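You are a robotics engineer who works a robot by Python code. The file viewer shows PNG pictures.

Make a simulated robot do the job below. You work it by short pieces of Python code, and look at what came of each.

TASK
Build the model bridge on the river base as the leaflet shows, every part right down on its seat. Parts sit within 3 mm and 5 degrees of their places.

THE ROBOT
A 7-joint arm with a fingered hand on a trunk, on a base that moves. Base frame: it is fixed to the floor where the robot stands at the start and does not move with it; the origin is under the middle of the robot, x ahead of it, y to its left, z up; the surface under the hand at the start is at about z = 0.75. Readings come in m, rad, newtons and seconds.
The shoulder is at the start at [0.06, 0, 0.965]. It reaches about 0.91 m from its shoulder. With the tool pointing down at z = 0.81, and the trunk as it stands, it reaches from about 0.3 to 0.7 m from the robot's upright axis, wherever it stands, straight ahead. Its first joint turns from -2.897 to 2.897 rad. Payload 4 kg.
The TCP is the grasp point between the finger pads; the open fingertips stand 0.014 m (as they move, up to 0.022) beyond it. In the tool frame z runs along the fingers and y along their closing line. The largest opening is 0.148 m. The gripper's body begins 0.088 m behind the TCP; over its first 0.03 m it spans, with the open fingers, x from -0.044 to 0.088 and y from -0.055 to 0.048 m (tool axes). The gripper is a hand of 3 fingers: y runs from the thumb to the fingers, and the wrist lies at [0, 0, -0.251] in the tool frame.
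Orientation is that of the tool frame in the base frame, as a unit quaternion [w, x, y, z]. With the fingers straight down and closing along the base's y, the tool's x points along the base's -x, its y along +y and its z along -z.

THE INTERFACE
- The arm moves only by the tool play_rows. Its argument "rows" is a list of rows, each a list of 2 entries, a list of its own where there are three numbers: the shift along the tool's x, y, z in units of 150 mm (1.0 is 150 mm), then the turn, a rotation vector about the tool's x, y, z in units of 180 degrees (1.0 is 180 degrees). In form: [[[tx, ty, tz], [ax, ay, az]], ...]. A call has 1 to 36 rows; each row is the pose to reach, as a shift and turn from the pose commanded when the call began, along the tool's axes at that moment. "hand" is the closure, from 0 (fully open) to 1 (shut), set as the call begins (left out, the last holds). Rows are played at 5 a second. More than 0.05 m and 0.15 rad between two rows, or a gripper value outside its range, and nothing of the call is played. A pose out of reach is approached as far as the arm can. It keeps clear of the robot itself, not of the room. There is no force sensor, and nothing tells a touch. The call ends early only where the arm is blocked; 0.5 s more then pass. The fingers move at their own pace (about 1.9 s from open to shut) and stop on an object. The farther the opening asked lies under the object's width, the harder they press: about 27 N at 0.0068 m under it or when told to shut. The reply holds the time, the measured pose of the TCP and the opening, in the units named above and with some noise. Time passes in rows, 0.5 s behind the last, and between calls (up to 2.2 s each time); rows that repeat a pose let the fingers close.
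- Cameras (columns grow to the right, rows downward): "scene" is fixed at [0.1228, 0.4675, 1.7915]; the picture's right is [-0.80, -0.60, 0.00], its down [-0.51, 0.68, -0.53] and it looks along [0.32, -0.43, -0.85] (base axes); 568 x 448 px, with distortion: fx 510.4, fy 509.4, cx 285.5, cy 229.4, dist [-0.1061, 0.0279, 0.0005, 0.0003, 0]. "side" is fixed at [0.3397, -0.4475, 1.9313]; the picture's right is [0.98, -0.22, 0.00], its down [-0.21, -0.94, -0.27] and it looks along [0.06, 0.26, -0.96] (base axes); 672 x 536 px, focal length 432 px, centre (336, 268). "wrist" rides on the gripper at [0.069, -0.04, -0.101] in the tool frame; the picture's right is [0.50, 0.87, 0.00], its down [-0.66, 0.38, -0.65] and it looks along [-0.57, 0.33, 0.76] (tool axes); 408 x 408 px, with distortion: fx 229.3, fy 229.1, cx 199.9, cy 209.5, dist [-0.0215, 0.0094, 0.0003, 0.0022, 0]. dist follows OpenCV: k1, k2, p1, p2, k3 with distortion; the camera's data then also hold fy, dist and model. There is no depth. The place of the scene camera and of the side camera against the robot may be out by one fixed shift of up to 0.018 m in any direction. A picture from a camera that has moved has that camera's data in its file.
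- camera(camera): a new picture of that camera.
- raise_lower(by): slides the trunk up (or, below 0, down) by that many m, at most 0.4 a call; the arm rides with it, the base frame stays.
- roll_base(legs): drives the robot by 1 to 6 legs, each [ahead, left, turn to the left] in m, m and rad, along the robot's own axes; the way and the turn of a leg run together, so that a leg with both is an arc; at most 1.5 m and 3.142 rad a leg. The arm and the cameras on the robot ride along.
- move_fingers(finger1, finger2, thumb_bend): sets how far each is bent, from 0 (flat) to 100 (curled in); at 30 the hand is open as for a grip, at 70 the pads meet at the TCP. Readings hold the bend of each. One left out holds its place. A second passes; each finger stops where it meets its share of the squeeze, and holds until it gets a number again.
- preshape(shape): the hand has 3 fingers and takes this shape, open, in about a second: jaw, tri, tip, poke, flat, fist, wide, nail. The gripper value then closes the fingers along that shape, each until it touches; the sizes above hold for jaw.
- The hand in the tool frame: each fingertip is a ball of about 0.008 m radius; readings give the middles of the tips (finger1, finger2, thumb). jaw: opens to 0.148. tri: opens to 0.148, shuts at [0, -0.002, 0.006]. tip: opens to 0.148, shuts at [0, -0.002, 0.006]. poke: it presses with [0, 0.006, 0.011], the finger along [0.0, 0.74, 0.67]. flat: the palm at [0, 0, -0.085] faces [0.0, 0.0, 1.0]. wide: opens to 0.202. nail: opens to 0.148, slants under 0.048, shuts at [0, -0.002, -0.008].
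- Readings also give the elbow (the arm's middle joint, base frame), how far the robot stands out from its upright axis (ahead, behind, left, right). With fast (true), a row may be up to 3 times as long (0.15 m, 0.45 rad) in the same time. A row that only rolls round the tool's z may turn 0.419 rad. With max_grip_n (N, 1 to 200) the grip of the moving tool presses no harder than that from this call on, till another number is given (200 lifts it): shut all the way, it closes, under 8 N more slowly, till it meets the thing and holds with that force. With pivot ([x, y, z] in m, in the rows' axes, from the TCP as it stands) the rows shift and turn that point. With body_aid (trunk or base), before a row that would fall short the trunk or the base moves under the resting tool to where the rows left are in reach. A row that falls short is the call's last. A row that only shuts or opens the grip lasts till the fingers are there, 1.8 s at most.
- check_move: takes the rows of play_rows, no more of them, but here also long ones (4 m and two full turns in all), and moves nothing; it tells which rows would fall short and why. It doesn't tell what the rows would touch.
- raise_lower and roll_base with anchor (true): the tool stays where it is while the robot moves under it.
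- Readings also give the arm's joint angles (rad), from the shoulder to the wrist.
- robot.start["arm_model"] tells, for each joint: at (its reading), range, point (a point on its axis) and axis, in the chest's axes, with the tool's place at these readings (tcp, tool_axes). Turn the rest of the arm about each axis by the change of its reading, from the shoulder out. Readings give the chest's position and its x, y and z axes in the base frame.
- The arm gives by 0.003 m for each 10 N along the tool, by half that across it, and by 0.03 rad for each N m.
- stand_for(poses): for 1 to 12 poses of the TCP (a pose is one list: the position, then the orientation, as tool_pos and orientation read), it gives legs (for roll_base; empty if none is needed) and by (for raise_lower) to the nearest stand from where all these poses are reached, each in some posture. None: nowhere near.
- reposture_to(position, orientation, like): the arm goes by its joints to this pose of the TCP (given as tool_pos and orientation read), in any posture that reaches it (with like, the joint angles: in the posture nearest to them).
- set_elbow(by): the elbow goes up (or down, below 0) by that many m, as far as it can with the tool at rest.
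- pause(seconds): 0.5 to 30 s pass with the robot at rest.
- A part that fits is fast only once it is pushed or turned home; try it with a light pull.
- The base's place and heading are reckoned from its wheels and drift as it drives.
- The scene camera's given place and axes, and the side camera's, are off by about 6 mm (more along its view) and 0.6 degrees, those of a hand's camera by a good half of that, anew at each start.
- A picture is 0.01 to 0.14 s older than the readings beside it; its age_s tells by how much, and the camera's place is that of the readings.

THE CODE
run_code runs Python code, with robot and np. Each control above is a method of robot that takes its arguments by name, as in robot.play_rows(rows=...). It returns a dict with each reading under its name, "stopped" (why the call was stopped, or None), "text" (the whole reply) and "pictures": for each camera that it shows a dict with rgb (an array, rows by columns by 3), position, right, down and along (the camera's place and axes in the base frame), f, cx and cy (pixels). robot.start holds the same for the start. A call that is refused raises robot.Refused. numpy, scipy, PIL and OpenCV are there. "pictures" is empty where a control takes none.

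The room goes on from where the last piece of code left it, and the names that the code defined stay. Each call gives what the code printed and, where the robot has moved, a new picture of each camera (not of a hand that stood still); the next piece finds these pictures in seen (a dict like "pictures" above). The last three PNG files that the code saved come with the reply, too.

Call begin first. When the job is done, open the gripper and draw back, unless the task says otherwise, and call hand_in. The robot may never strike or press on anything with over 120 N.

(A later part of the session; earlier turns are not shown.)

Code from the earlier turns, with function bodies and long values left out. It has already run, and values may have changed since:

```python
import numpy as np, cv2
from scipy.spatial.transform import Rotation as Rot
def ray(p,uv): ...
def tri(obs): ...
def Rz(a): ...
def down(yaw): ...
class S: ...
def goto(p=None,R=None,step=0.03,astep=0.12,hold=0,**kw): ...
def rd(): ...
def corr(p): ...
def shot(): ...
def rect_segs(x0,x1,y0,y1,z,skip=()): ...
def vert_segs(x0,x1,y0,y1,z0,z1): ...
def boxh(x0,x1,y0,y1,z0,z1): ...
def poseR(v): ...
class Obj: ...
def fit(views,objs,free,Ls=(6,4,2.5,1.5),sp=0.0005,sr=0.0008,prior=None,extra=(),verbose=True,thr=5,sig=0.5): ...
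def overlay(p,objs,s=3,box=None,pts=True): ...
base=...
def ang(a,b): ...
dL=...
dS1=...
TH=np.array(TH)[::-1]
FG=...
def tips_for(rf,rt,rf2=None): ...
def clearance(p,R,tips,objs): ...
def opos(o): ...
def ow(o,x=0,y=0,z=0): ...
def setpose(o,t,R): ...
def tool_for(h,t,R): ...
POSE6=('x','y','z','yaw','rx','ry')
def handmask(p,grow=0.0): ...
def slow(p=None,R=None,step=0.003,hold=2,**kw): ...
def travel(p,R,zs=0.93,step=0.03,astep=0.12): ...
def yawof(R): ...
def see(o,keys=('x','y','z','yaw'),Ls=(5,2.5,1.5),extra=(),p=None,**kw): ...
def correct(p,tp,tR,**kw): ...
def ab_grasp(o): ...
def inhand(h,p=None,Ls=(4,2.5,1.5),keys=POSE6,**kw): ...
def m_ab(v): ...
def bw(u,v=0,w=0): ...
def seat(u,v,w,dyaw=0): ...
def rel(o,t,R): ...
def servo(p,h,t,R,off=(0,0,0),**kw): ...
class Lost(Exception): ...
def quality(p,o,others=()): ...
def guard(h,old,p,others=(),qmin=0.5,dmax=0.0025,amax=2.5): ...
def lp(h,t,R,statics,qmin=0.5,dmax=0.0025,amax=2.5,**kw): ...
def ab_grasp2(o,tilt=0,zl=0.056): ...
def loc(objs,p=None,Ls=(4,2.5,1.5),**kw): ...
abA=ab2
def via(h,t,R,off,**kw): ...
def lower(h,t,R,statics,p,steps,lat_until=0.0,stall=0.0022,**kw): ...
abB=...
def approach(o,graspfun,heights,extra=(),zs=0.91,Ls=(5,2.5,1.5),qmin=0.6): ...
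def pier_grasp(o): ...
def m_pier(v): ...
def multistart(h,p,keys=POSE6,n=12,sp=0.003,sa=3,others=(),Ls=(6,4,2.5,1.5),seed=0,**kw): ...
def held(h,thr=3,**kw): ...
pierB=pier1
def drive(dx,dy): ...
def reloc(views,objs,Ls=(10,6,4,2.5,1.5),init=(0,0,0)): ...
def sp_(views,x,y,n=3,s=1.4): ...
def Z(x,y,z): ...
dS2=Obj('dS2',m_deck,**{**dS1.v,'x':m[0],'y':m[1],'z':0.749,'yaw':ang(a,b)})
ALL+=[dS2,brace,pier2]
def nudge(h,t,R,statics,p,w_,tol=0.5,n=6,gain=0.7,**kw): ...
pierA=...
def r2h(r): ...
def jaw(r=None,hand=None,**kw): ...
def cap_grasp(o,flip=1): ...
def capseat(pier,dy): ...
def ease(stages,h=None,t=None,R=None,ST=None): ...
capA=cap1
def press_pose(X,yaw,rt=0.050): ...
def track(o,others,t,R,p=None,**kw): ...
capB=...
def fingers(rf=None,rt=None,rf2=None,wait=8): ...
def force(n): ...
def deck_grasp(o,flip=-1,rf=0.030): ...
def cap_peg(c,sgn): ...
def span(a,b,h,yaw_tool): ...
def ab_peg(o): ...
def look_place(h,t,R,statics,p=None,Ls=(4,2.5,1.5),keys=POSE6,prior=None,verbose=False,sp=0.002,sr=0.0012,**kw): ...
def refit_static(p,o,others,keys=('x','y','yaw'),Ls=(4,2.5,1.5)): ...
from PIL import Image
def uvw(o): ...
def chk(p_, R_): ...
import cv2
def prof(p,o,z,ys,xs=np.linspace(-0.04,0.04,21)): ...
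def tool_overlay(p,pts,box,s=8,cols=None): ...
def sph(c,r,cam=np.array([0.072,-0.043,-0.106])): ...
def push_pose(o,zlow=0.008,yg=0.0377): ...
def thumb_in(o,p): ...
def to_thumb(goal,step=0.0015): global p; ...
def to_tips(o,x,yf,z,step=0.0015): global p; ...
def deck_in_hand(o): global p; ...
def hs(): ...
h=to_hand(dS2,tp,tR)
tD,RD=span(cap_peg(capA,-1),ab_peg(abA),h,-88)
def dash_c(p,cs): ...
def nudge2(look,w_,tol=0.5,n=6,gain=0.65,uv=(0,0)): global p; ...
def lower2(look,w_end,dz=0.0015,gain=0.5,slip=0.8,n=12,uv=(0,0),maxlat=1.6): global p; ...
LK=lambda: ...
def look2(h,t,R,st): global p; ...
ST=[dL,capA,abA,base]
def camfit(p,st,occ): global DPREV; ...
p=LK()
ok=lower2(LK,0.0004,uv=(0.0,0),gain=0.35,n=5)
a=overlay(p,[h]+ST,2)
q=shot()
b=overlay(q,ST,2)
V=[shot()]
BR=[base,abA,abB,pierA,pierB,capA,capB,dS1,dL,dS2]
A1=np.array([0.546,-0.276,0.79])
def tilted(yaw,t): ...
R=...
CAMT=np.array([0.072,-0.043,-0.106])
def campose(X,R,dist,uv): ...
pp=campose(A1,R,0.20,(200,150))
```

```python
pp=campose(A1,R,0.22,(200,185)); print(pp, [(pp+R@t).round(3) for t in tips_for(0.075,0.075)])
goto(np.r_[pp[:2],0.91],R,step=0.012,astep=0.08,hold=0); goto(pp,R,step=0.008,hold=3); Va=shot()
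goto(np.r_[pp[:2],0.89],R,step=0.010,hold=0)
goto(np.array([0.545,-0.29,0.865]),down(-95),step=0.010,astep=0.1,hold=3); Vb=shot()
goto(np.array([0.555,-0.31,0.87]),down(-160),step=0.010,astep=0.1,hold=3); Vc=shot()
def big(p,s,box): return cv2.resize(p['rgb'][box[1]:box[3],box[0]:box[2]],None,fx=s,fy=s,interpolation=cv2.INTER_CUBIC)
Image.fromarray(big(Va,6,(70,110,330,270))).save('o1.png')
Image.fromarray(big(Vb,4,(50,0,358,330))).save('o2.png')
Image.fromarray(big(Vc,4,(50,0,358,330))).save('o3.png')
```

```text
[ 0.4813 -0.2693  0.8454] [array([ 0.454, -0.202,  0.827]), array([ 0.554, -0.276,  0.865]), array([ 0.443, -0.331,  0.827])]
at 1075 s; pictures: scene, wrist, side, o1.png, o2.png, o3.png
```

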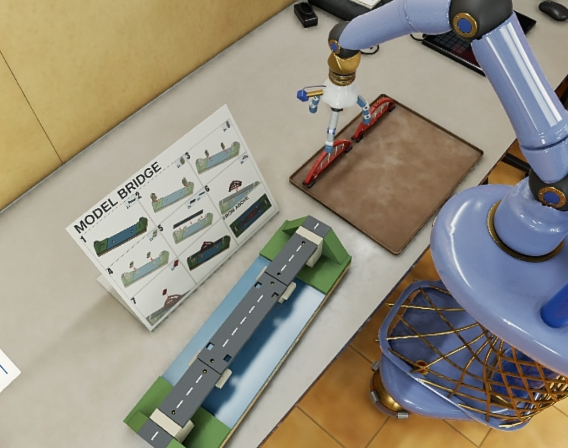

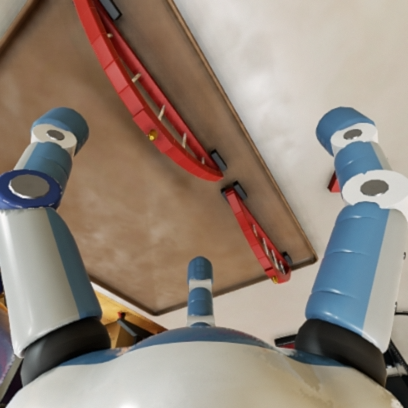

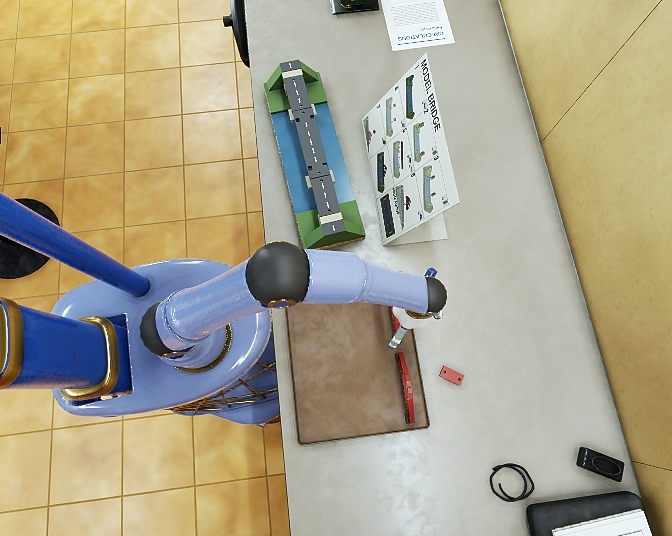

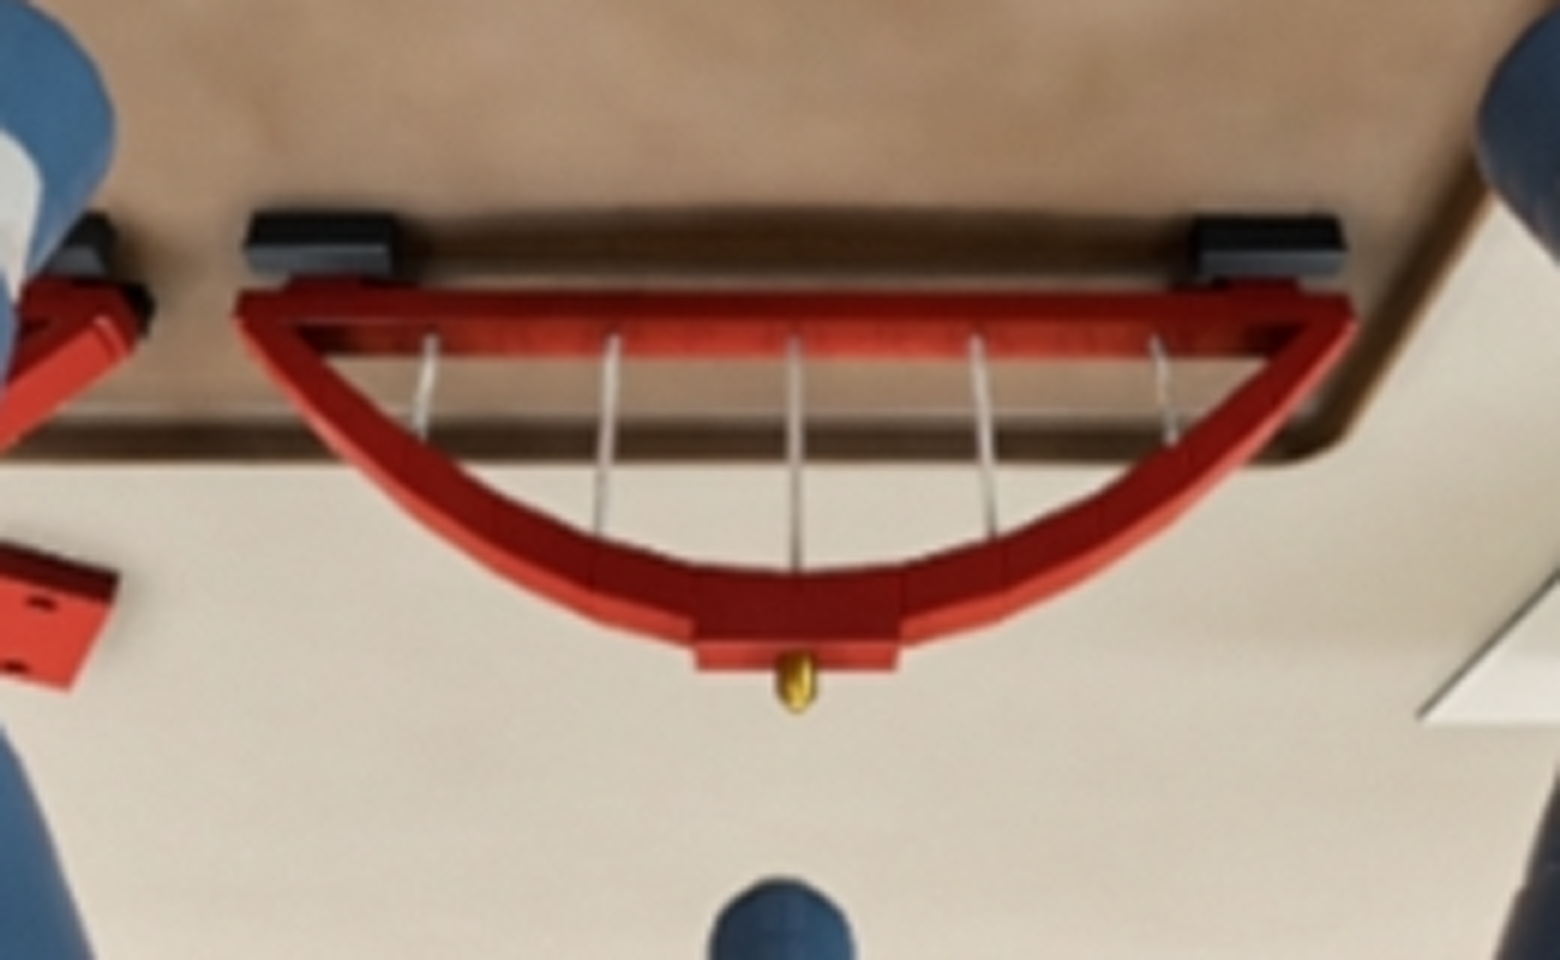

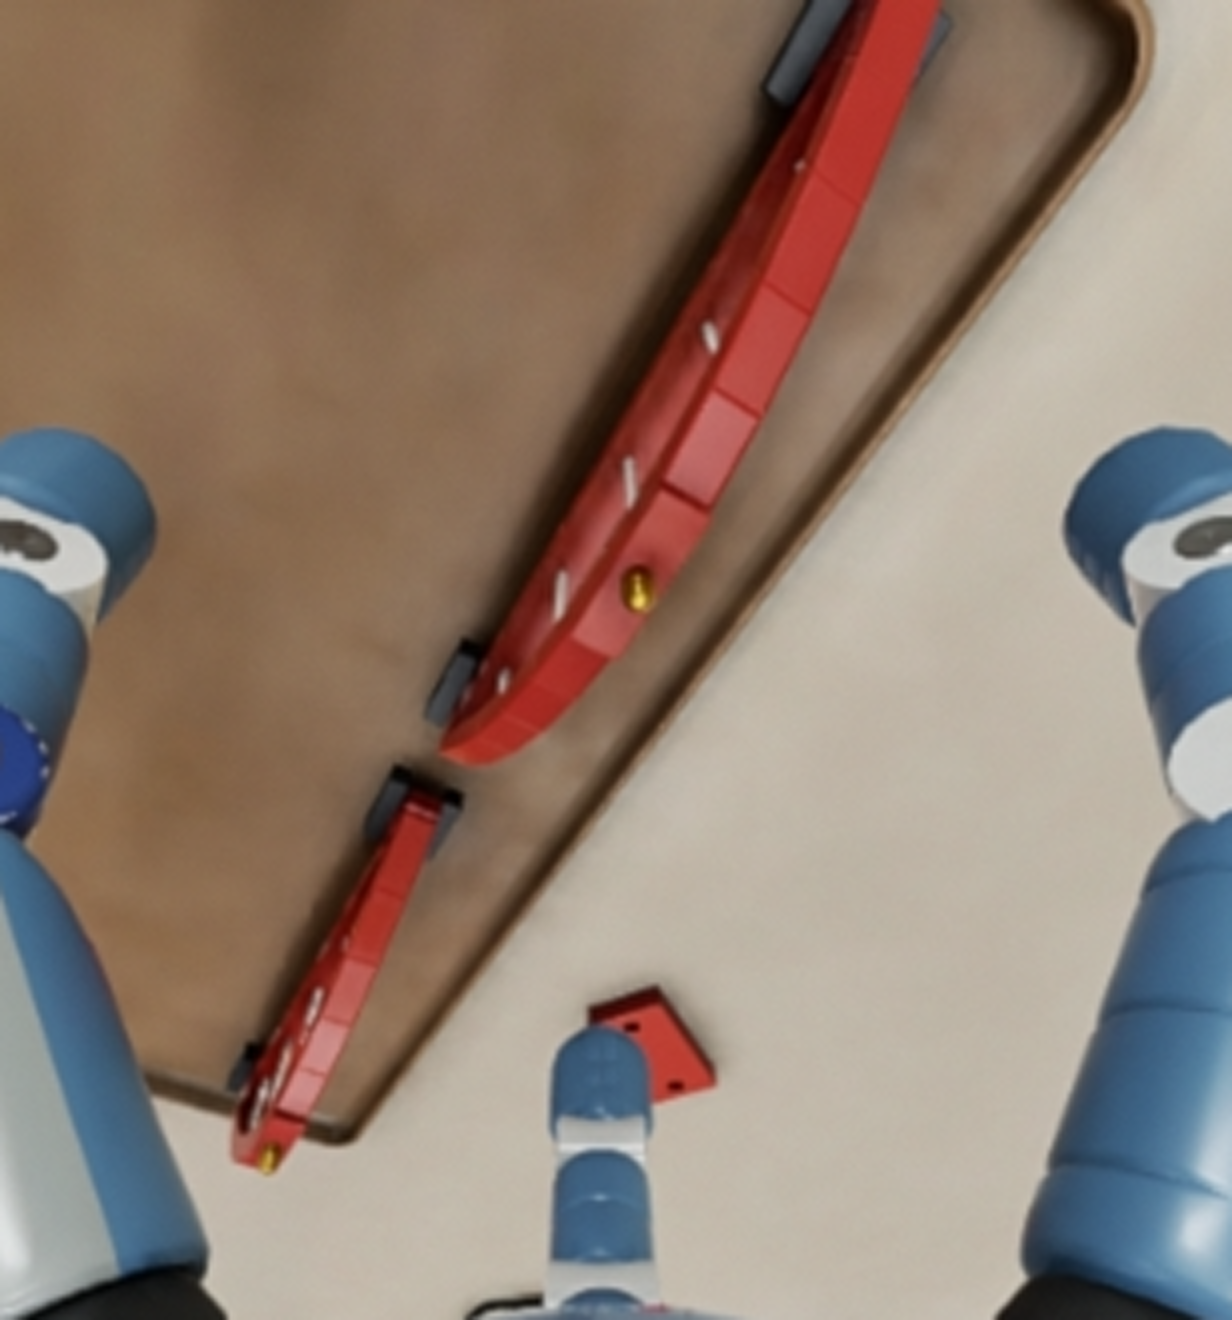

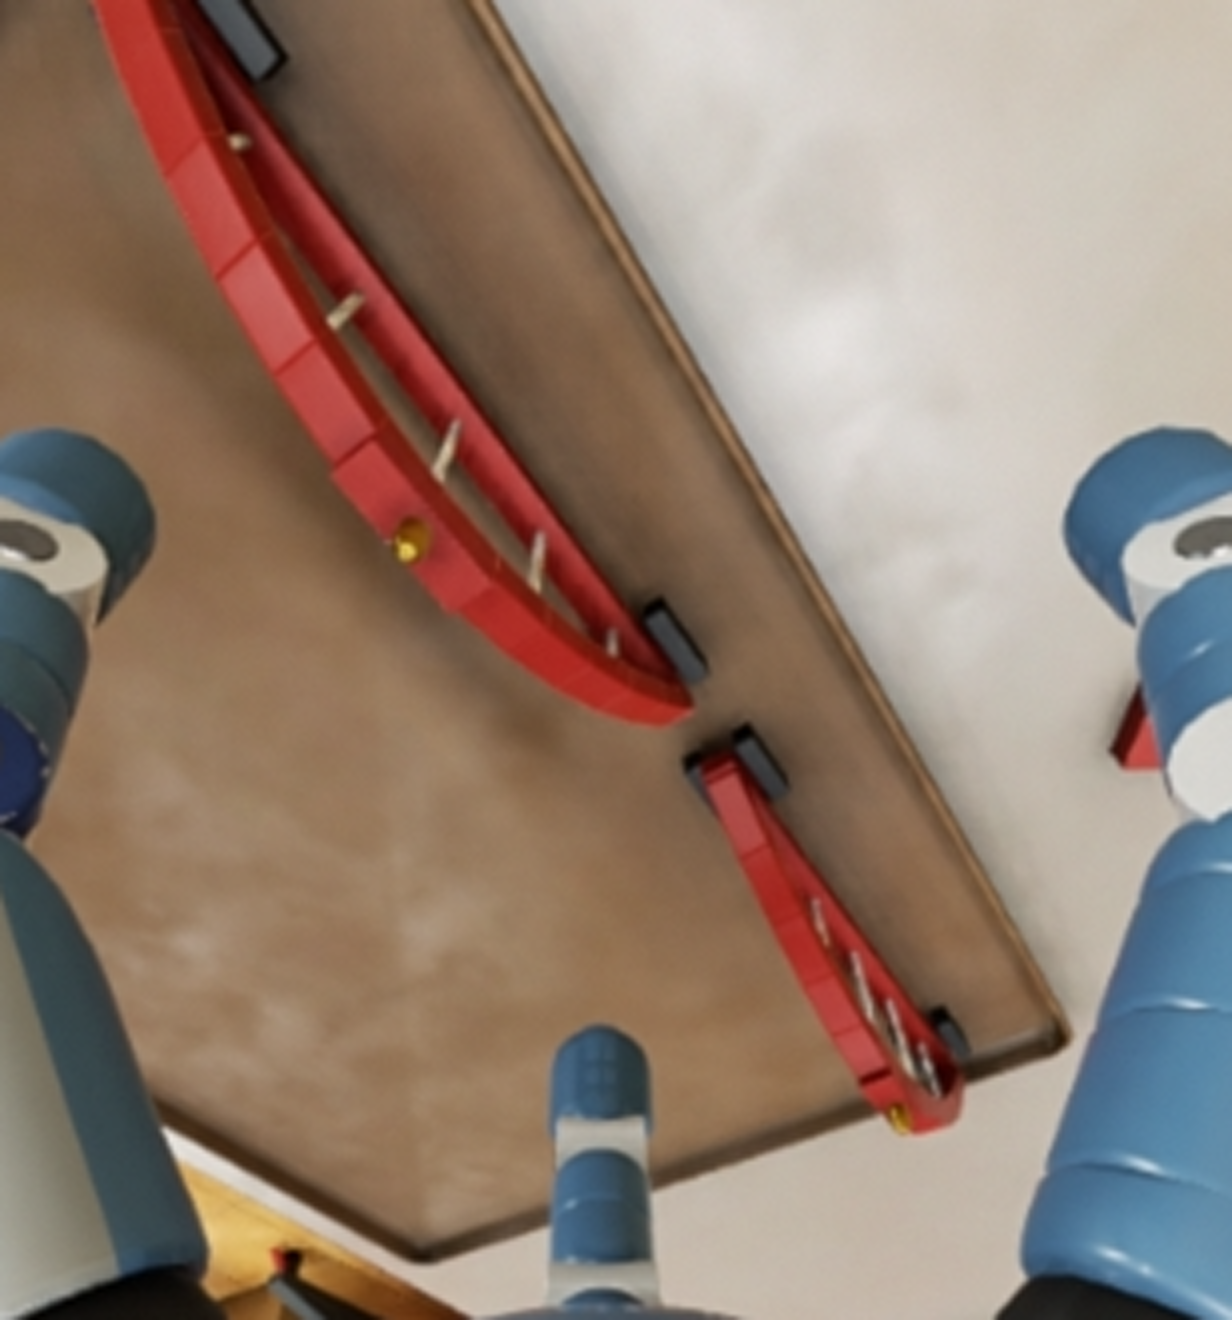

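```python
fa=lambda X,Y:(70+(X+0.5)/6-0.5,110+(Y+0.5)/6-0.5); fb=lambda X,Y:(50+(X+0.5)/4-0.5,(Y+0.5)/4-0.5)
ca,cb,cc=corr(Va),corr(Vb),corr(Vc)
cs={}
for nm,a,b,c in (('R+',(900,638),(662,486),(332,468)),('F+',(897,669),(710,512),(380,437)),('R-',(695,640),(570,640),(448,613)),('F-',(697,670),(612,662),(497,577))):
    X,e=tri([(ca,fa(*a)),(cb,fb(*b)),(cc,fb(*c))]); cs[nm]=X; print(nm,(X*1000).round(1),e)
C=np.mean(list(cs.values()),0); yaw=ang((cs['R-']+cs['F-'])/2,(cs['R+']+cs['F+'])/2); print(C,yaw,np.linalg.norm(cs['R+']-cs['F+']),np.linalg.norm(cs['R+']-cs['R-']))
yaw=85.2
Rl=Rz(yaw)
def onplane(cam,uv,yl):
    v=ray(cam,uv)[0]; o=Rl.T@(cam['position']-C); v=Rl.T@v; t=(yl-o[1])/v[1]; return ((o+t*v)*1000).round(1)
for nm,pt in dict(tieL=(236,297),tieR=(1352,297),tietopL=(285,322),tietopR=(1320,320),mid_in=(795,572),in1=(693,565),in2=(590,535),in3=(492,492),in4=(425,443),in1r=(903,563),in2r=(1003,535),in3r=(1102,492),o2=(590,590),o2r=(1003,588),o1=(693,622),footL0=(290,288),footL1=(365,288),footR0=(1222,290),footR1=(1298,290),endL=(236,318),endR=(1358,320)).items():
    print(nm,onplane(ca,fa(*pt),0.005))
for nm,pt in dict(hang0=(795,338),hangL=(613,338),hangR=(976,338),hangLL=(431,338),hangRR=(1157,338),pegtop=(796,711)).items(): print(nm,onplane(ca,fa(*pt),0.0))
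for nm,pt in dict(far_o1=(693,648),far_o2=(590,622),far_o3=(490,575),far_o2r=(1003,622),far_o3r=(1100,575),far_tie=(795,358)).items(): print(nm,onplane(ca,fa(*pt),-0.005))
```

```text
R+ [ 539.8 -257.9  827. ] [array([ 0.1, -0.4]), array([0.4, 0.7]), array([-0.4,  0.2])]
F+ [ 549.1 -258.9  827. ] [array([-0.3, -0.6]), array([0.6, 1.6]), array([-1.7, -0.6])]
R- [ 536.7 -287.5  828.2] [array([-0.7,  0.4]), array([ 0.1, -0.7]), array([-0.1, -0.2])]
F- [ 546.7 -288.7  827.3] [array([-0.7, -0.4]), array([ 1.7, -0.2]), array([-0.9,  0.9])]
[ 0.5431 -0.2732  0.8274] 84.72094838645125 0.009390753810486645 0.029707646555273234
tieL [-91.8   5.  -63.5]
tieR [ 91.8   5.  -62.8]
tietopL [-82.7   5.  -58.1]
tietopR [ 85.6   5.  -57.9]
mid_in [  0.    5.  -10.7]
in1 [-14.8   5.  -11.9]
in2 [-30.2   5.  -17.1]
in3 [-45.5   5.  -24.8]
in4 [-56.7   5.  -33.9]
in1r [ 15.8   5.  -12.1]
in2r [ 30.7   5.  -16.9]
in3r [ 46.2   5.  -24.5]
o2 [-29.6   5.   -7.8]
o2r [30.   5.  -7.9]
o1 [-14.5   5.   -2.5]
footL0 [-83.1   5.  -65.4]
footL1 [-70.6   5.  -65.3]
footR0 [ 70.7   5.  -64.3]
footR1 [ 83.2   5.  -64.3]
endL [-90.9   5.  -59. ]
endR [ 91.8   5.  -57.9]
hang0 [  0.4   0.  -58.5]
hangL [-29.7   0.  -58.6]
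hangR [ 30.4   0.  -58.4]
hangLL [-60.    0.  -58.8]
hangRR [ 60.3   0.  -58.3]
pegtop [0.1 0.  9.2]
far_o1 [-15.1  -5.   -3.4]
far_o2 [-30.8  -5.   -7.9]
far_o3 [-46.7  -5.  -16.1]
far_o2r [31.4 -5.  -7.7]
far_o3r [ 47.   -5.  -15.9]
far_tie [  0.5  -5.  -58.3]
at 1075 s; pictures: none, as the robot has not moved
```

```python
def m_arch(v):
    t=v['t']/2; L=v['L']; th=v['th']; H=v['H']; pl=v['pl']; segs=[]
    a,b,w=v['a'],v['b'],v['rw']/2       # centre line z=a-b*(x/0.09)^2, nodes every dx
    xs=np.arange(0,7)*v['dx']; zs=a-b*(xs/0.09)**2
    inner=[];outer=[];sol=[]
    for k in range(6):
        P0=np.array([xs[k],zs[k]]);P1=np.array([xs[k+1],zs[k+1]]); d=(P1-P0)/np.linalg.norm(P1-P0); n=np.array([-d[1],d[0]])
        for s in(-1,1):
            for y in(-t,t):
                if k>=1:
                    A,B=P0+n*w,P1+n*w
                    if k==5: B=A+(B-A)*0.8
                    segs.append(((s*A[0],y,A[1]),(s*B[0],y,B[1])))
                if k<=4:
                    A,B=P0-n*w+d*0.001,P1-n*w-d*0.001; segs.append(((s*A[0],y,A[1]),(s*B[0],y,B[1])))
            D=np.array([s*d[0],0,d[1]]);N=np.array([s*n[0],0,n[1]]); c0=np.array([s*P0[0],0,P0[1]]); l=np.linalg.norm(P1-P0)
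            Aq=np.array([-D,D,[0,-1,0],[0,1,0],-N,N]); sol.append((Aq,np.array([0,l,t,t,w,w])+Aq@c0))
    segs+=rect_segs(-pl,pl,-t,t,H)
    for y in(-t,t):
        for x0,x1 in ((-0.069,-0.035),(-0.035,0),(0,0.035),(0.035,0.069)): segs.append(((x0,y,0),(x1,y,0))); segs.append(((x0,y,th),(x1,y,th)))
    if v.get('feet',0):
        for s in(-1,1):
            x0,x1=s*v['fx']-v['fl']/2,s*v['fx']+v['fl']/2; f=v['ft']/2
            segs+=rect_segs(x0,x1,-f,f,-v['fh'])+vert_segs(x0,x1,-f,f,-v['fh'],0)
    if v.get('ends',0):
        for s in(-1,1): segs.append(((s*v['ex'],-t,v['ez']),(s*v['ex'],t,v['ez'])))
    sol+=[boxh(-L,L,-t,t,0,th),boxh(-pl,pl,-t,t,H-0.008,H),boxh(-0.0035,0.0035,-0.0035,0.0035,H-0.001,H+0.0095)]
    sol+=[boxh(s*v['fx']-v['fl']/2,s*v['fx']+v['fl']/2,-v['ft']/2,v['ft']/2,-v['fh'],0.001) for s in(-1,1)]
    return segs,sol
ar1=Obj('ar1',m_arch,x=C[0],y=C[1],z=C[2]-0.0633,yaw=85.2,rx=0.0,ry=0.0,t=0.010,L=0.091,th=0.005,H=0.0633,pl=0.015,a=0.057,b=0.0545,rw=0.009,dx=0.015,fx=0.078,fl=0.012,ft=0.010,fh=0.011,ex=0.092,ez=0.005)
VA=[Va,Vb,Vc]
fit(VA,[ar1],[(ar1,k) for k in POSE6],Ls=(4,2.5),thr=3,sp=0.001)
fit(VA,[ar1],[(ar1,k) for k in list(POSE6)+['t','th','H','pl','a','b','rw']],Ls=(2.5,1.5,1.5),thr=3,sp=0.001)
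Image.fromarray(overlay(Va,[ar1],6,box=(70,110,330,270))).save('o1.png')
Image.fromarray(overlay(Vb,[ar1],6,box=(130,0,330,210))).save('o2.png')
Image.fromarray(overlay(Vc,[ar1],6,box=(60,0,260,210))).save('o3.png')
```

```text
edges 831 rms 0.417 | ar1.x=542.08(0.60) ar1.y=-273.62(0.59) ar1.z=762.57(0.63) ar1.yaw=84.73(0.05) ar1.rx=0.42(0.08) ar1.ry=0.01(0.09)
edges 834 rms 0.221 | ar1.x=543.39(0.65) ar1.y=-273.07(0.62) ar1.z=762.93(1.21) ar1.yaw=84.78(0.05) ar1.rx=-0.19(0.07) ar1.ry=-0.07(0.08) ar1.t=9.66(0.08) ar1.th=6.09(0.15) ar1.H=65.50(0.40) ar1.pl=14.82(0.15) ar1.a=59.06(0.36) ar1.b=57.85(0.40) ar1.rw=8.81(0.15)
at 1075 s; pictures: o1.png, o2.png, o3.png
```

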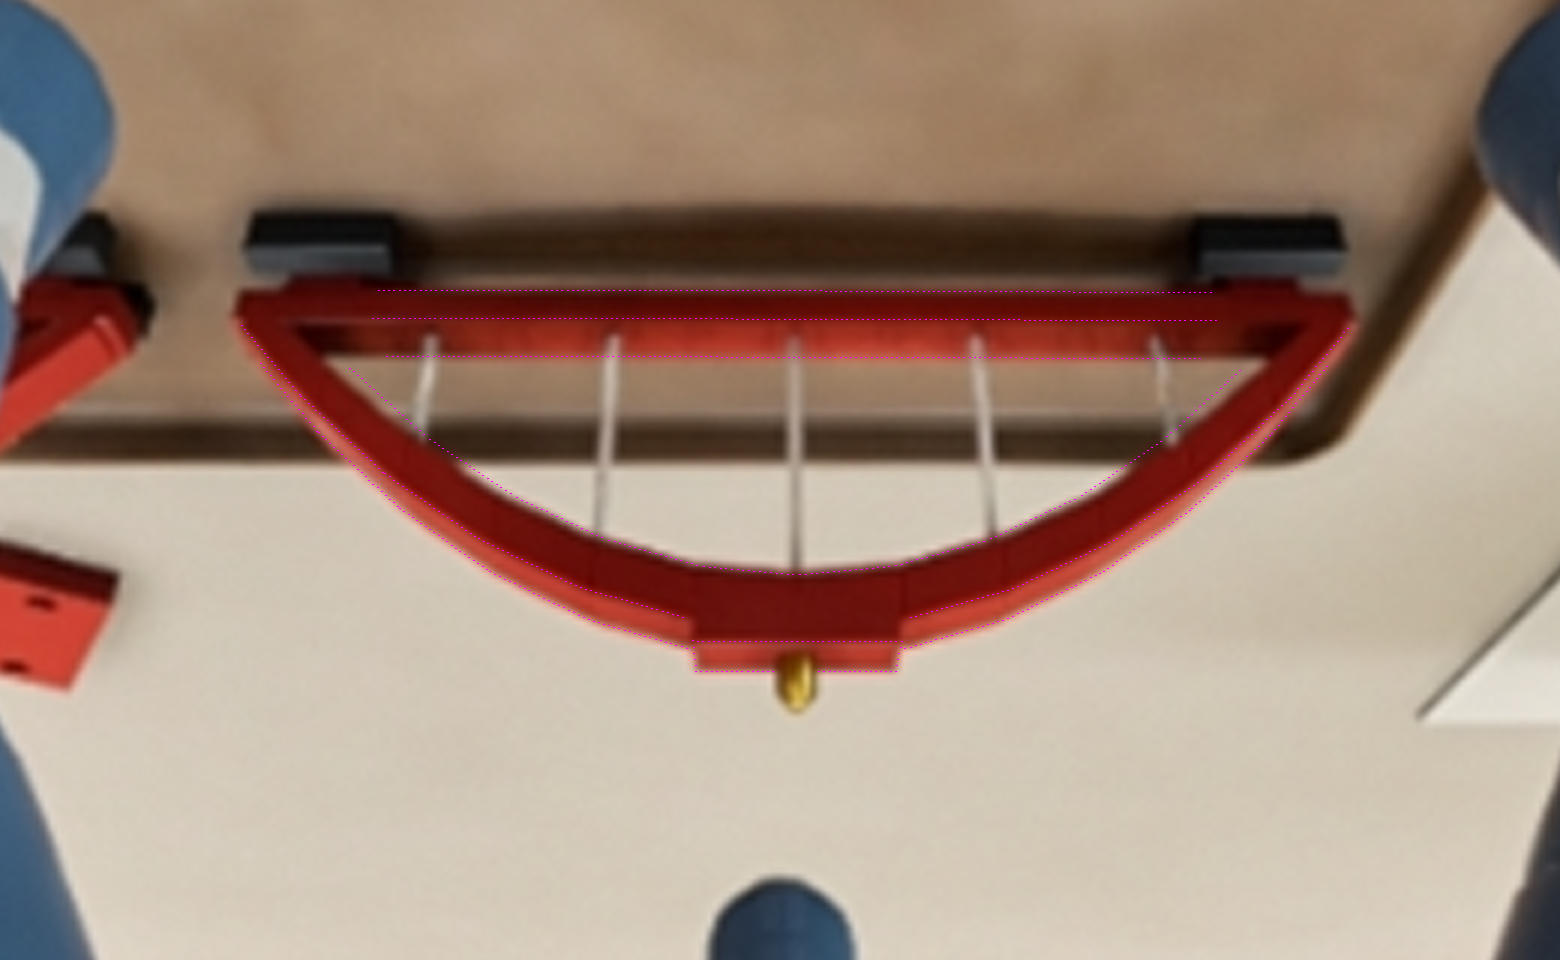

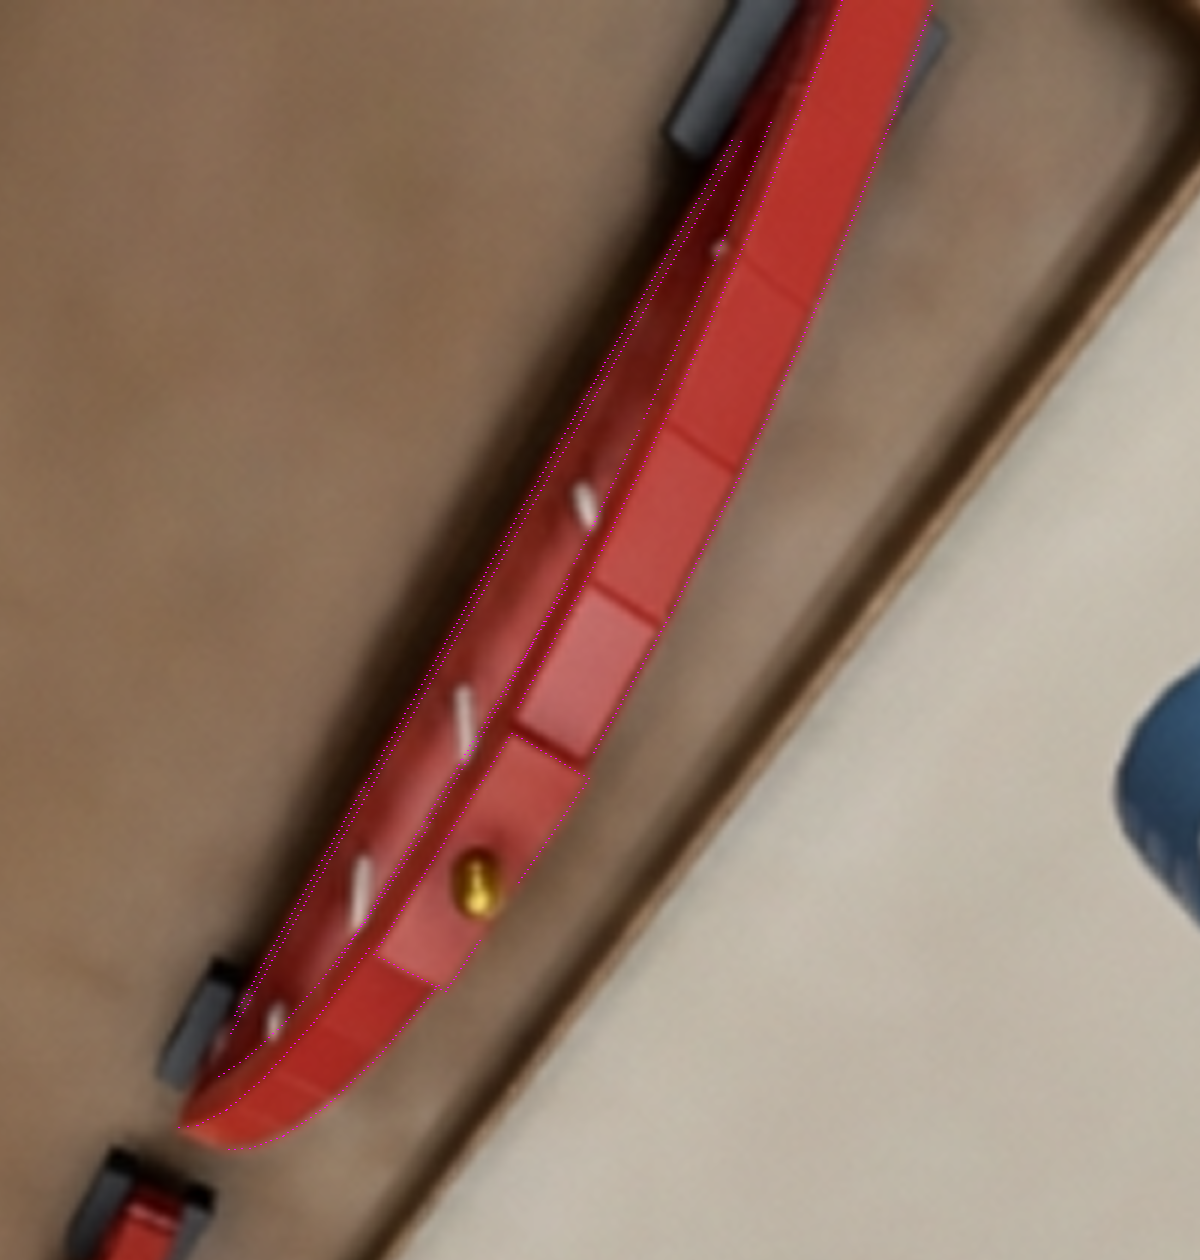

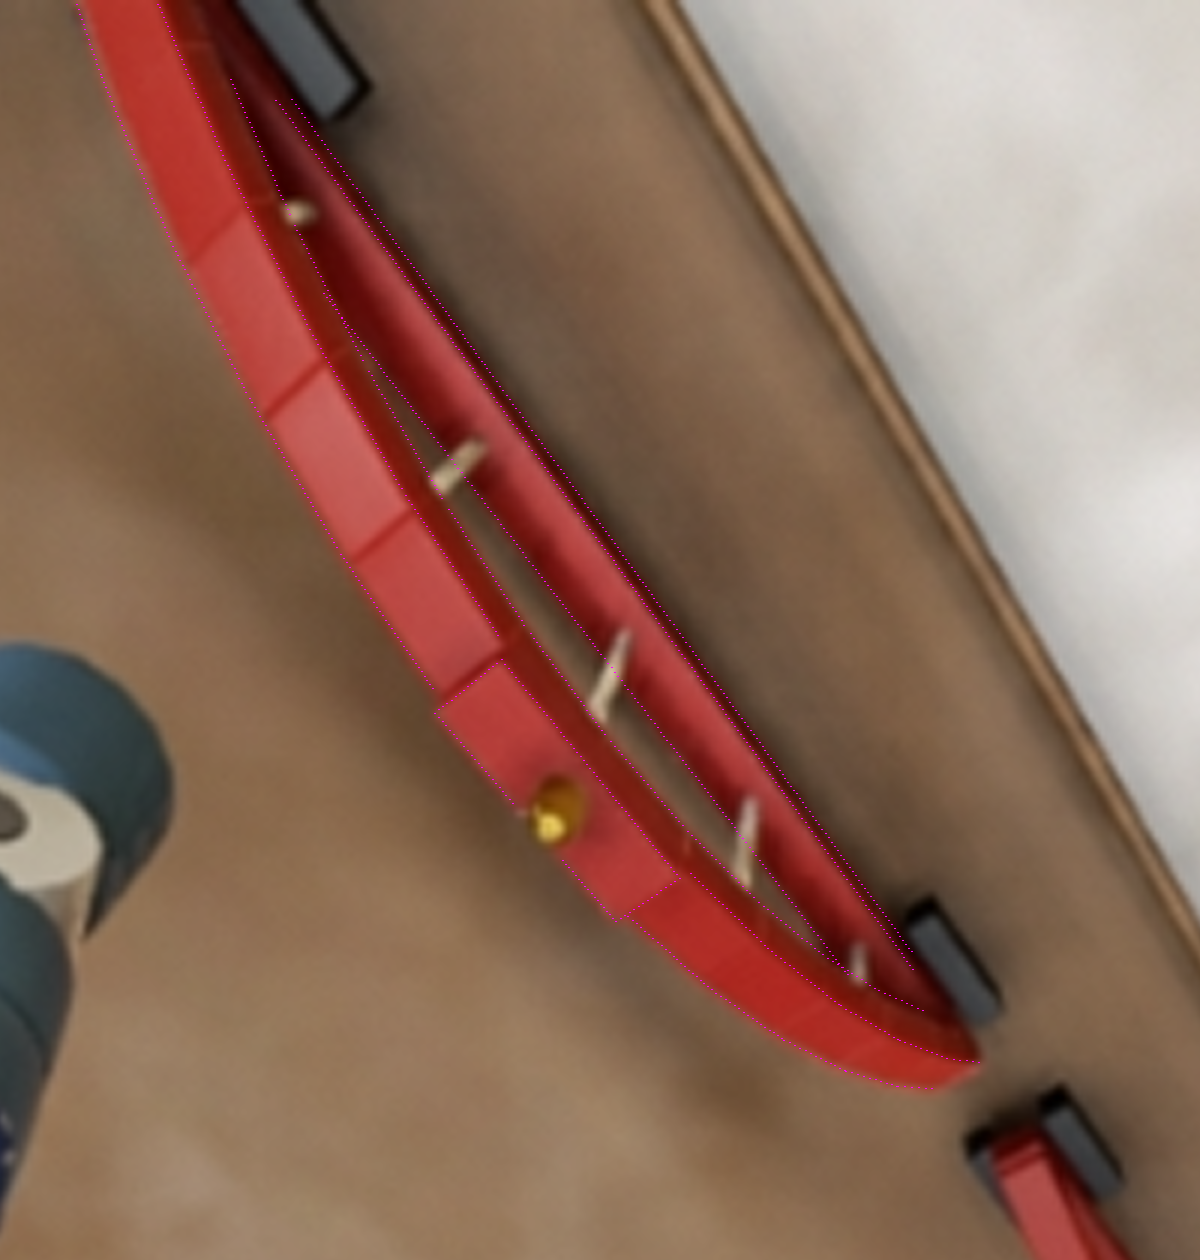

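```python
def m_arch(v):
    t=v['t']/2; L=v['L']; th=v['th']; H=v['H']; pl=v['pl']; segs=[]
    w=v['rw']/2
    xs=np.array([0]+[v['x%d'%k] for k in range(1,7)]); zs=np.array([v['z%d'%k] for k in range(7)])
    sol=[]
    for k in range(6):
        P0=np.array([xs[k],zs[k]]);P1=np.array([xs[k+1],zs[k+1]]); d=(P1-P0)/np.linalg.norm(P1-P0); n=np.array([-d[1],d[0]])
        for s in(-1,1):
            for y in(-t,t):
                if k>=1:
                    A,B=P0+n*w,P1+n*w
                    if k==5: B=A+(B-A)*0.85
                    segs.append(((s*A[0],y,A[1]),(s*B[0],y,B[1])))
                if k<=4:
                    A,B=P0-n*w+d*0.001,P1-n*w-d*0.001; segs.append(((s*A[0],y,A[1]),(s*B[0],y,B[1])))
            D=np.array([s*d[0],0,d[1]]);N=np.array([s*n[0],0,n[1]]); c0=np.array([s*P0[0],0,P0[1]]); l=np.linalg.norm(P1-P0)
            Aq=np.array([-D,D,[0,-1,0],[0,1,0],-N,N]); sol.append((Aq,np.array([0,l,t,t,w,w])+Aq@c0))
    segs+=rect_segs(-pl,pl,-t,t,H)
    for y in(-t,t):
        for x0,x1 in ((-0.069,-0.035),(-0.035,0),(0,0.035),(0.035,0.069)): segs.append(((x0,y,0),(x1,y,0))); segs.append(((x0,y,th),(x1,y,th)))
    if v.get('feet',0):
        for s in(-1,1):
            x0,x1=s*v['fx']-v['fl']/2,s*v['fx']+v['fl']/2; f=v['ft']/2
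            segs+=rect_segs(x0,x1,-f,f,-v['fh'])+vert_segs(x0,x1,-f,f,-v['fh'],0)
    if v.get('ends',0):
        for s in(-1,1): segs.append(((s*v['ex'],-t,v['ez']),(s*v['ex'],t,v['ez'])))
    sol+=[boxh(-L,L,-t,t,0,th),boxh(-pl,pl,-t,t,H-0.008,H),boxh(-0.0035,0.0035,-0.0035,0.0035,H-0.001,H+0.0095)]
    sol+=[boxh(s*v['fx']-v['fl']/2,s*v['fx']+v['fl']/2,-v['ft']/2,v['ft']/2,-v['fh'],0.001) for s in(-1,1)]
    return segs,sol
ar1.model=m_arch
for k in range(7):
    ar1.v['x%d'%k]=0.015*k; ar1.v['z%d'%k]=ar1.v['a']-ar1.v['b']*(0.015*k/0.09)**2
ar1.v['z5']+=0.001
NK=['z%d'%k for k in range(7)]
for it in range(2): fit(VA,[ar1],[(ar1,k) for k in list(POSE6)+['t','th','H','pl','rw']+NK],Ls=(2.5,1.5,1.5),thr=3,sp=0.001)
Image.fromarray(overlay(Va,[ar1],6,box=(70,110,330,270))).save('o1.png')
# finger room for second arch
def arch_grasp(o,rf=0.022,gap=0.001,dz=0.0075):
    R=down(o.v['yaw']+180); yc=0.5*rf-0.0075-gap-0.005
    return ow(o,0,0,o.v['H']-dz)-R@np.array([0,yc,0.0065]),R
tst=Obj('t',m_arch,**ar1.v); setpose(tst,ow(ar1,0,-0.042,0),poseR(ar1.v))
gp_,gR=arch_grasp(ar1); print(gp_,yawof(gR))
for rf,rt in ((0.022,0.015),(0.022,0.022),(0.032,0.022),(0.036,0.025)): print(rf,rt,clearance(gp_,gR,tips_for(rf,rt),[ar1,tst]))
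print(FG,TH)
```

```text
edges 842 rms 0.22 | ar1.x=543.36(0.65) ar1.y=-273.06(0.62) ar1.z=762.97(1.21) ar1.yaw=84.78(0.05) ar1.rx=-0.21(0.07) ar1.ry=-0.06(0.08) ar1.t=9.66(0.08) ar1.th=6.08(0.15) ar1.H=65.50(0.40) ar1.pl=14.81(0.15) ar1.rw=8.59(0.14) ar1.z0=58.06(0.49) ar1.z1=57.32(0.40) ar1.z2=52.89(0.40) ar1.z3=44.83(0.45) ar1.z4=33.28(0.51) ar1.z5=19.13(0.59) ar1.z6=1.24(0.90)
edges 842 rms 0.22 | ar1.x=543.36(0.65) ar1.y=-273.06(0.62) ar1.z=762.97(1.21) ar1.yaw=84.78(0.05) ar1.rx=-0.21(0.07) ar1.ry=-0.06(0.08) ar1.t=9.66(0.08) ar1.th=6.08(0.15) ar1.H=65.50(0.40) ar1.pl=14.81(0.15) ar1.rw=8.59(0.14) ar1.z0=58.05(0.49) ar1.z1=57.32(0.40) ar1.z2=52.89(0.40) ar1.z3=44.83(0.45) ar1.z4=33.28(0.51) ar1.z5=19.13(0.59) ar1.z6=1.24(0.90)
[ 0.5456 -0.2733  0.8275] -95.22404326260535
0.022 0.015 {'ar1': np.float64(-0.6), 't': np.float64(11.2)}
0.022 0.022 {'ar1': np.float64(0.4), 't': np.float64(11.2)}
0.032 0.022 {'ar1': np.float64(5.4), 't': np.float64(8.3)}
0.036 0.025 {'ar1': np.float64(7.4), 't': np.float64(7.3)}
[[ 0.008   0.0245 -0.007   0.04   -0.037 ]
 [ 0.0155  0.032  -0.007   0.046  -0.037 ]
 [ 0.0314  0.0475 -0.008   0.057  -0.04  ]
 [ 0.054   0.065  -0.012   0.066  -0.045 ]
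 [ 0.082   0.0786 -0.014   0.0676 -0.046 ]] [[ 0.0121  0.0227 -0.0115  0.0453 -0.0366]
 [ 0.0319  0.0418 -0.013   0.0598 -0.0406]
 [ 0.0453  0.0517 -0.0139  0.0657 -0.0439]
 [ 0.054   0.0594 -0.0138  0.0683 -0.0458]
 [ 0.0679  0.0673 -0.0149  0.0709 -0.0472]
 [ 0.081   0.0789 -0.0145  0.0677 -0.0453]]
at 1075 s; pictures: o1.png
```

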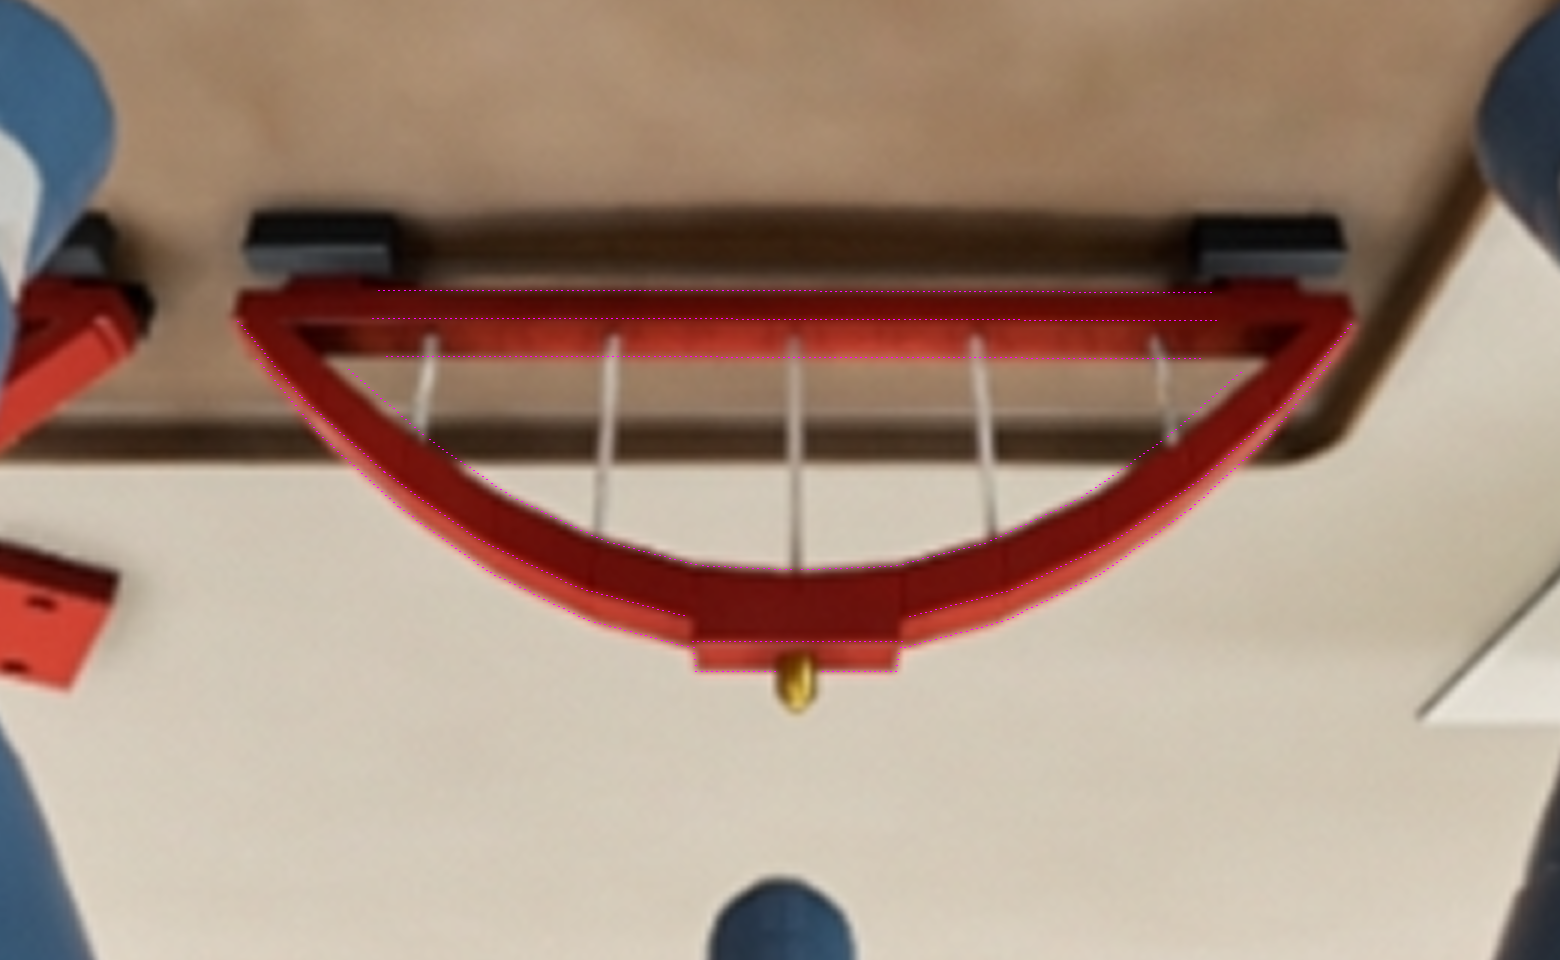

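```python
def m_arch(v):
    t=v['t']/2; L=v['L']; th=v['th']; H=v['H']; pl=v['pl']; segs=[]
    xs=np.arange(0,7)*v['dx']; zs=v['a']-v['b']*(np.arange(7)/6)**2
    sol=[]
    for k in range(6):
        w=v['rw%d'%k]/2
        P0=np.array([xs[k],zs[k]]);P1=np.array([xs[k+1],zs[k+1]]); d=(P1-P0)/np.linalg.norm(P1-P0); n=np.array([-d[1],d[0]])
        for s in(-1,1):
            for y in(-t,t):
                if k>=1:
                    A,B=P0+n*w,P1+n*w
                    if k==5: B=A+(B-A)*0.85
                    segs.append(((s*A[0],y,A[1]),(s*B[0],y,B[1])))
                if k<=4:
                    A,B=P0-n*w+d*0.001,P1-n*w-d*0.001; segs.append(((s*A[0],y,A[1]),(s*B[0],y,B[1])))
            D=np.array([s*d[0],0,d[1]]);N=np.array([s*n[0],0,n[1]]); c0=np.array([s*P0[0],0,P0[1]]); l=np.linalg.norm(P1-P0)
            Aq=np.array([-D,D,[0,-1,0],[0,1,0],-N,N]); sol.append((Aq,np.array([0,l,t,t,w,w])+Aq@c0))
    segs+=rect_segs(-pl,pl,-t,t,H)
    for y in(-t,t):
        for x0,x1 in ((-0.069,-0.035),(-0.035,0),(0,0.035),(0.035,0.069)): segs.append(((x0,y,0),(x1,y,0))); segs.append(((x0,y,th),(x1,y,th)))
    if v.get('feet',0):
        for s in(-1,1):
            x0,x1=s*v['fx']-v['fl']/2,s*v['fx']+v['fl']/2; f=v['ft']/2
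            segs+=rect_segs(x0,x1,-f,f,-v['fh'])+vert_segs(x0,x1,-f,f,-v['fh'],0)
    if v.get('ends',0):
        for s in(-1,1): segs.append(((s*v['ex'],-t,v['ez']),(s*v['ex'],t,v['ez'])))
    sol+=[boxh(-L,L,-t,t,0,th),boxh(-pl,pl,-t,t,H-0.008,H),boxh(-0.0035,0.0035,-0.0035,0.0035,H-0.001,H+0.0095)]
    sol+=[boxh(s*v['fx']-v['fl']/2,s*v['fx']+v['fl']/2,-v['ft']/2,v['ft']/2,-v['fh'],0.001) for s in(-1,1)]
    return segs,sol
ar1.model=m_arch
for k in range(6): ar1.v['rw%d'%k]=[0.0098,0.0095,0.009,0.008,0.007,0.0065][k]
ar1.v.update(a=0.059,b=0.056)
for it in range(2): fit(VA,[ar1],[(ar1,k) for k in list(POSE6)+['t','th','H','pl','a','b','dx']+['rw%d'%k for k in range(6)]],Ls=(2.5,1.5,1.5),thr=3,sp=0.001)
Image.fromarray(overlay(Va,[ar1],6,box=(70,110,330,270))).save('o1.png')
force(8); fingers(0.022,0.026); robot.pause(seconds=1.5); rd(); print((np.array(S.last['fingertips'])*1000).round(1))
gp_,gR=arch_grasp(ar1,gap=0.003)
goto(gp_+[0,0,0.035],gR,step=0.008,astep=0.1,hold=3)
p=shot(); fit([p],[ar1],[],sp=0.002,sr=0.0008,Ls=(4,2.5,1.5),thr=3); print(thumb_in(ar1,p).round(1).tolist(),quality(p,ar1))
Image.fromarray(overlay(p,[ar1],3)).save('o2.png')
```

```text
edges 844 rms 0.206 | ar1.x=543.25(0.66) ar1.y=-273.04(0.62) ar1.z=763.20(1.25) ar1.yaw=84.78(0.05) ar1.rx=-0.22(0.07) ar1.ry=-0.05(0.08) ar1.t=9.67(0.08) ar1.th=6.06(0.16) ar1.H=65.38(0.41) ar1.pl=14.80(0.15) ar1.a=58.84(0.38) ar1.b=56.72(2.22) ar1.dx=15.09(0.31) ar1.rw0=9.65(0.38) ar1.rw1=9.04(0.20) ar1.rw2=8.44(0.19) ar1.rw3=7.81(0.20) ar1.rw4=7.20(0.21) ar1.rw5=6.89(0.42)
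edges 844 rms 0.207 | ar1.x=543.25(0.66) ar1.y=-273.04(0.62) ar1.z=763.21(1.25) ar1.yaw=84.78(0.05) ar1.rx=-0.22(0.07) ar1.ry=-0.05(0.08) ar1.t=9.67(0.08) ar1.th=6.05(0.16) ar1.H=65.38(0.41) ar1.pl=14.80(0.15) ar1.a=58.84(0.37) ar1.b=56.73(2.22) ar1.dx=15.10(0.31) ar1.rw0=9.66(0.38) ar1.rw1=9.04(0.20) ar1.rw2=8.44(0.19) ar1.rw3=7.81(0.20) ar1.rw4=7.20(0.21) ar1.rw5=6.87(0.42)
fingers r mm [23.8 23.6 27.4] z [5.7 5.5 6.1] bend [62.0, 62.0, 60.0] waited 5
[[ 20.4  12.2   5.7]
 [-20.6  11.6   5.5]
 [ -0.1 -27.4   6.1]]
edges 247 rms 0.281 | 
[[18.6, -15.9, 93.6], [-22.4, -15.2, 93.8], [-1.8, 23.7, 93.1]] 0.7804878048780488
at 1084 s; pictures: scene, wrist, side, o1.png, o2.png
```

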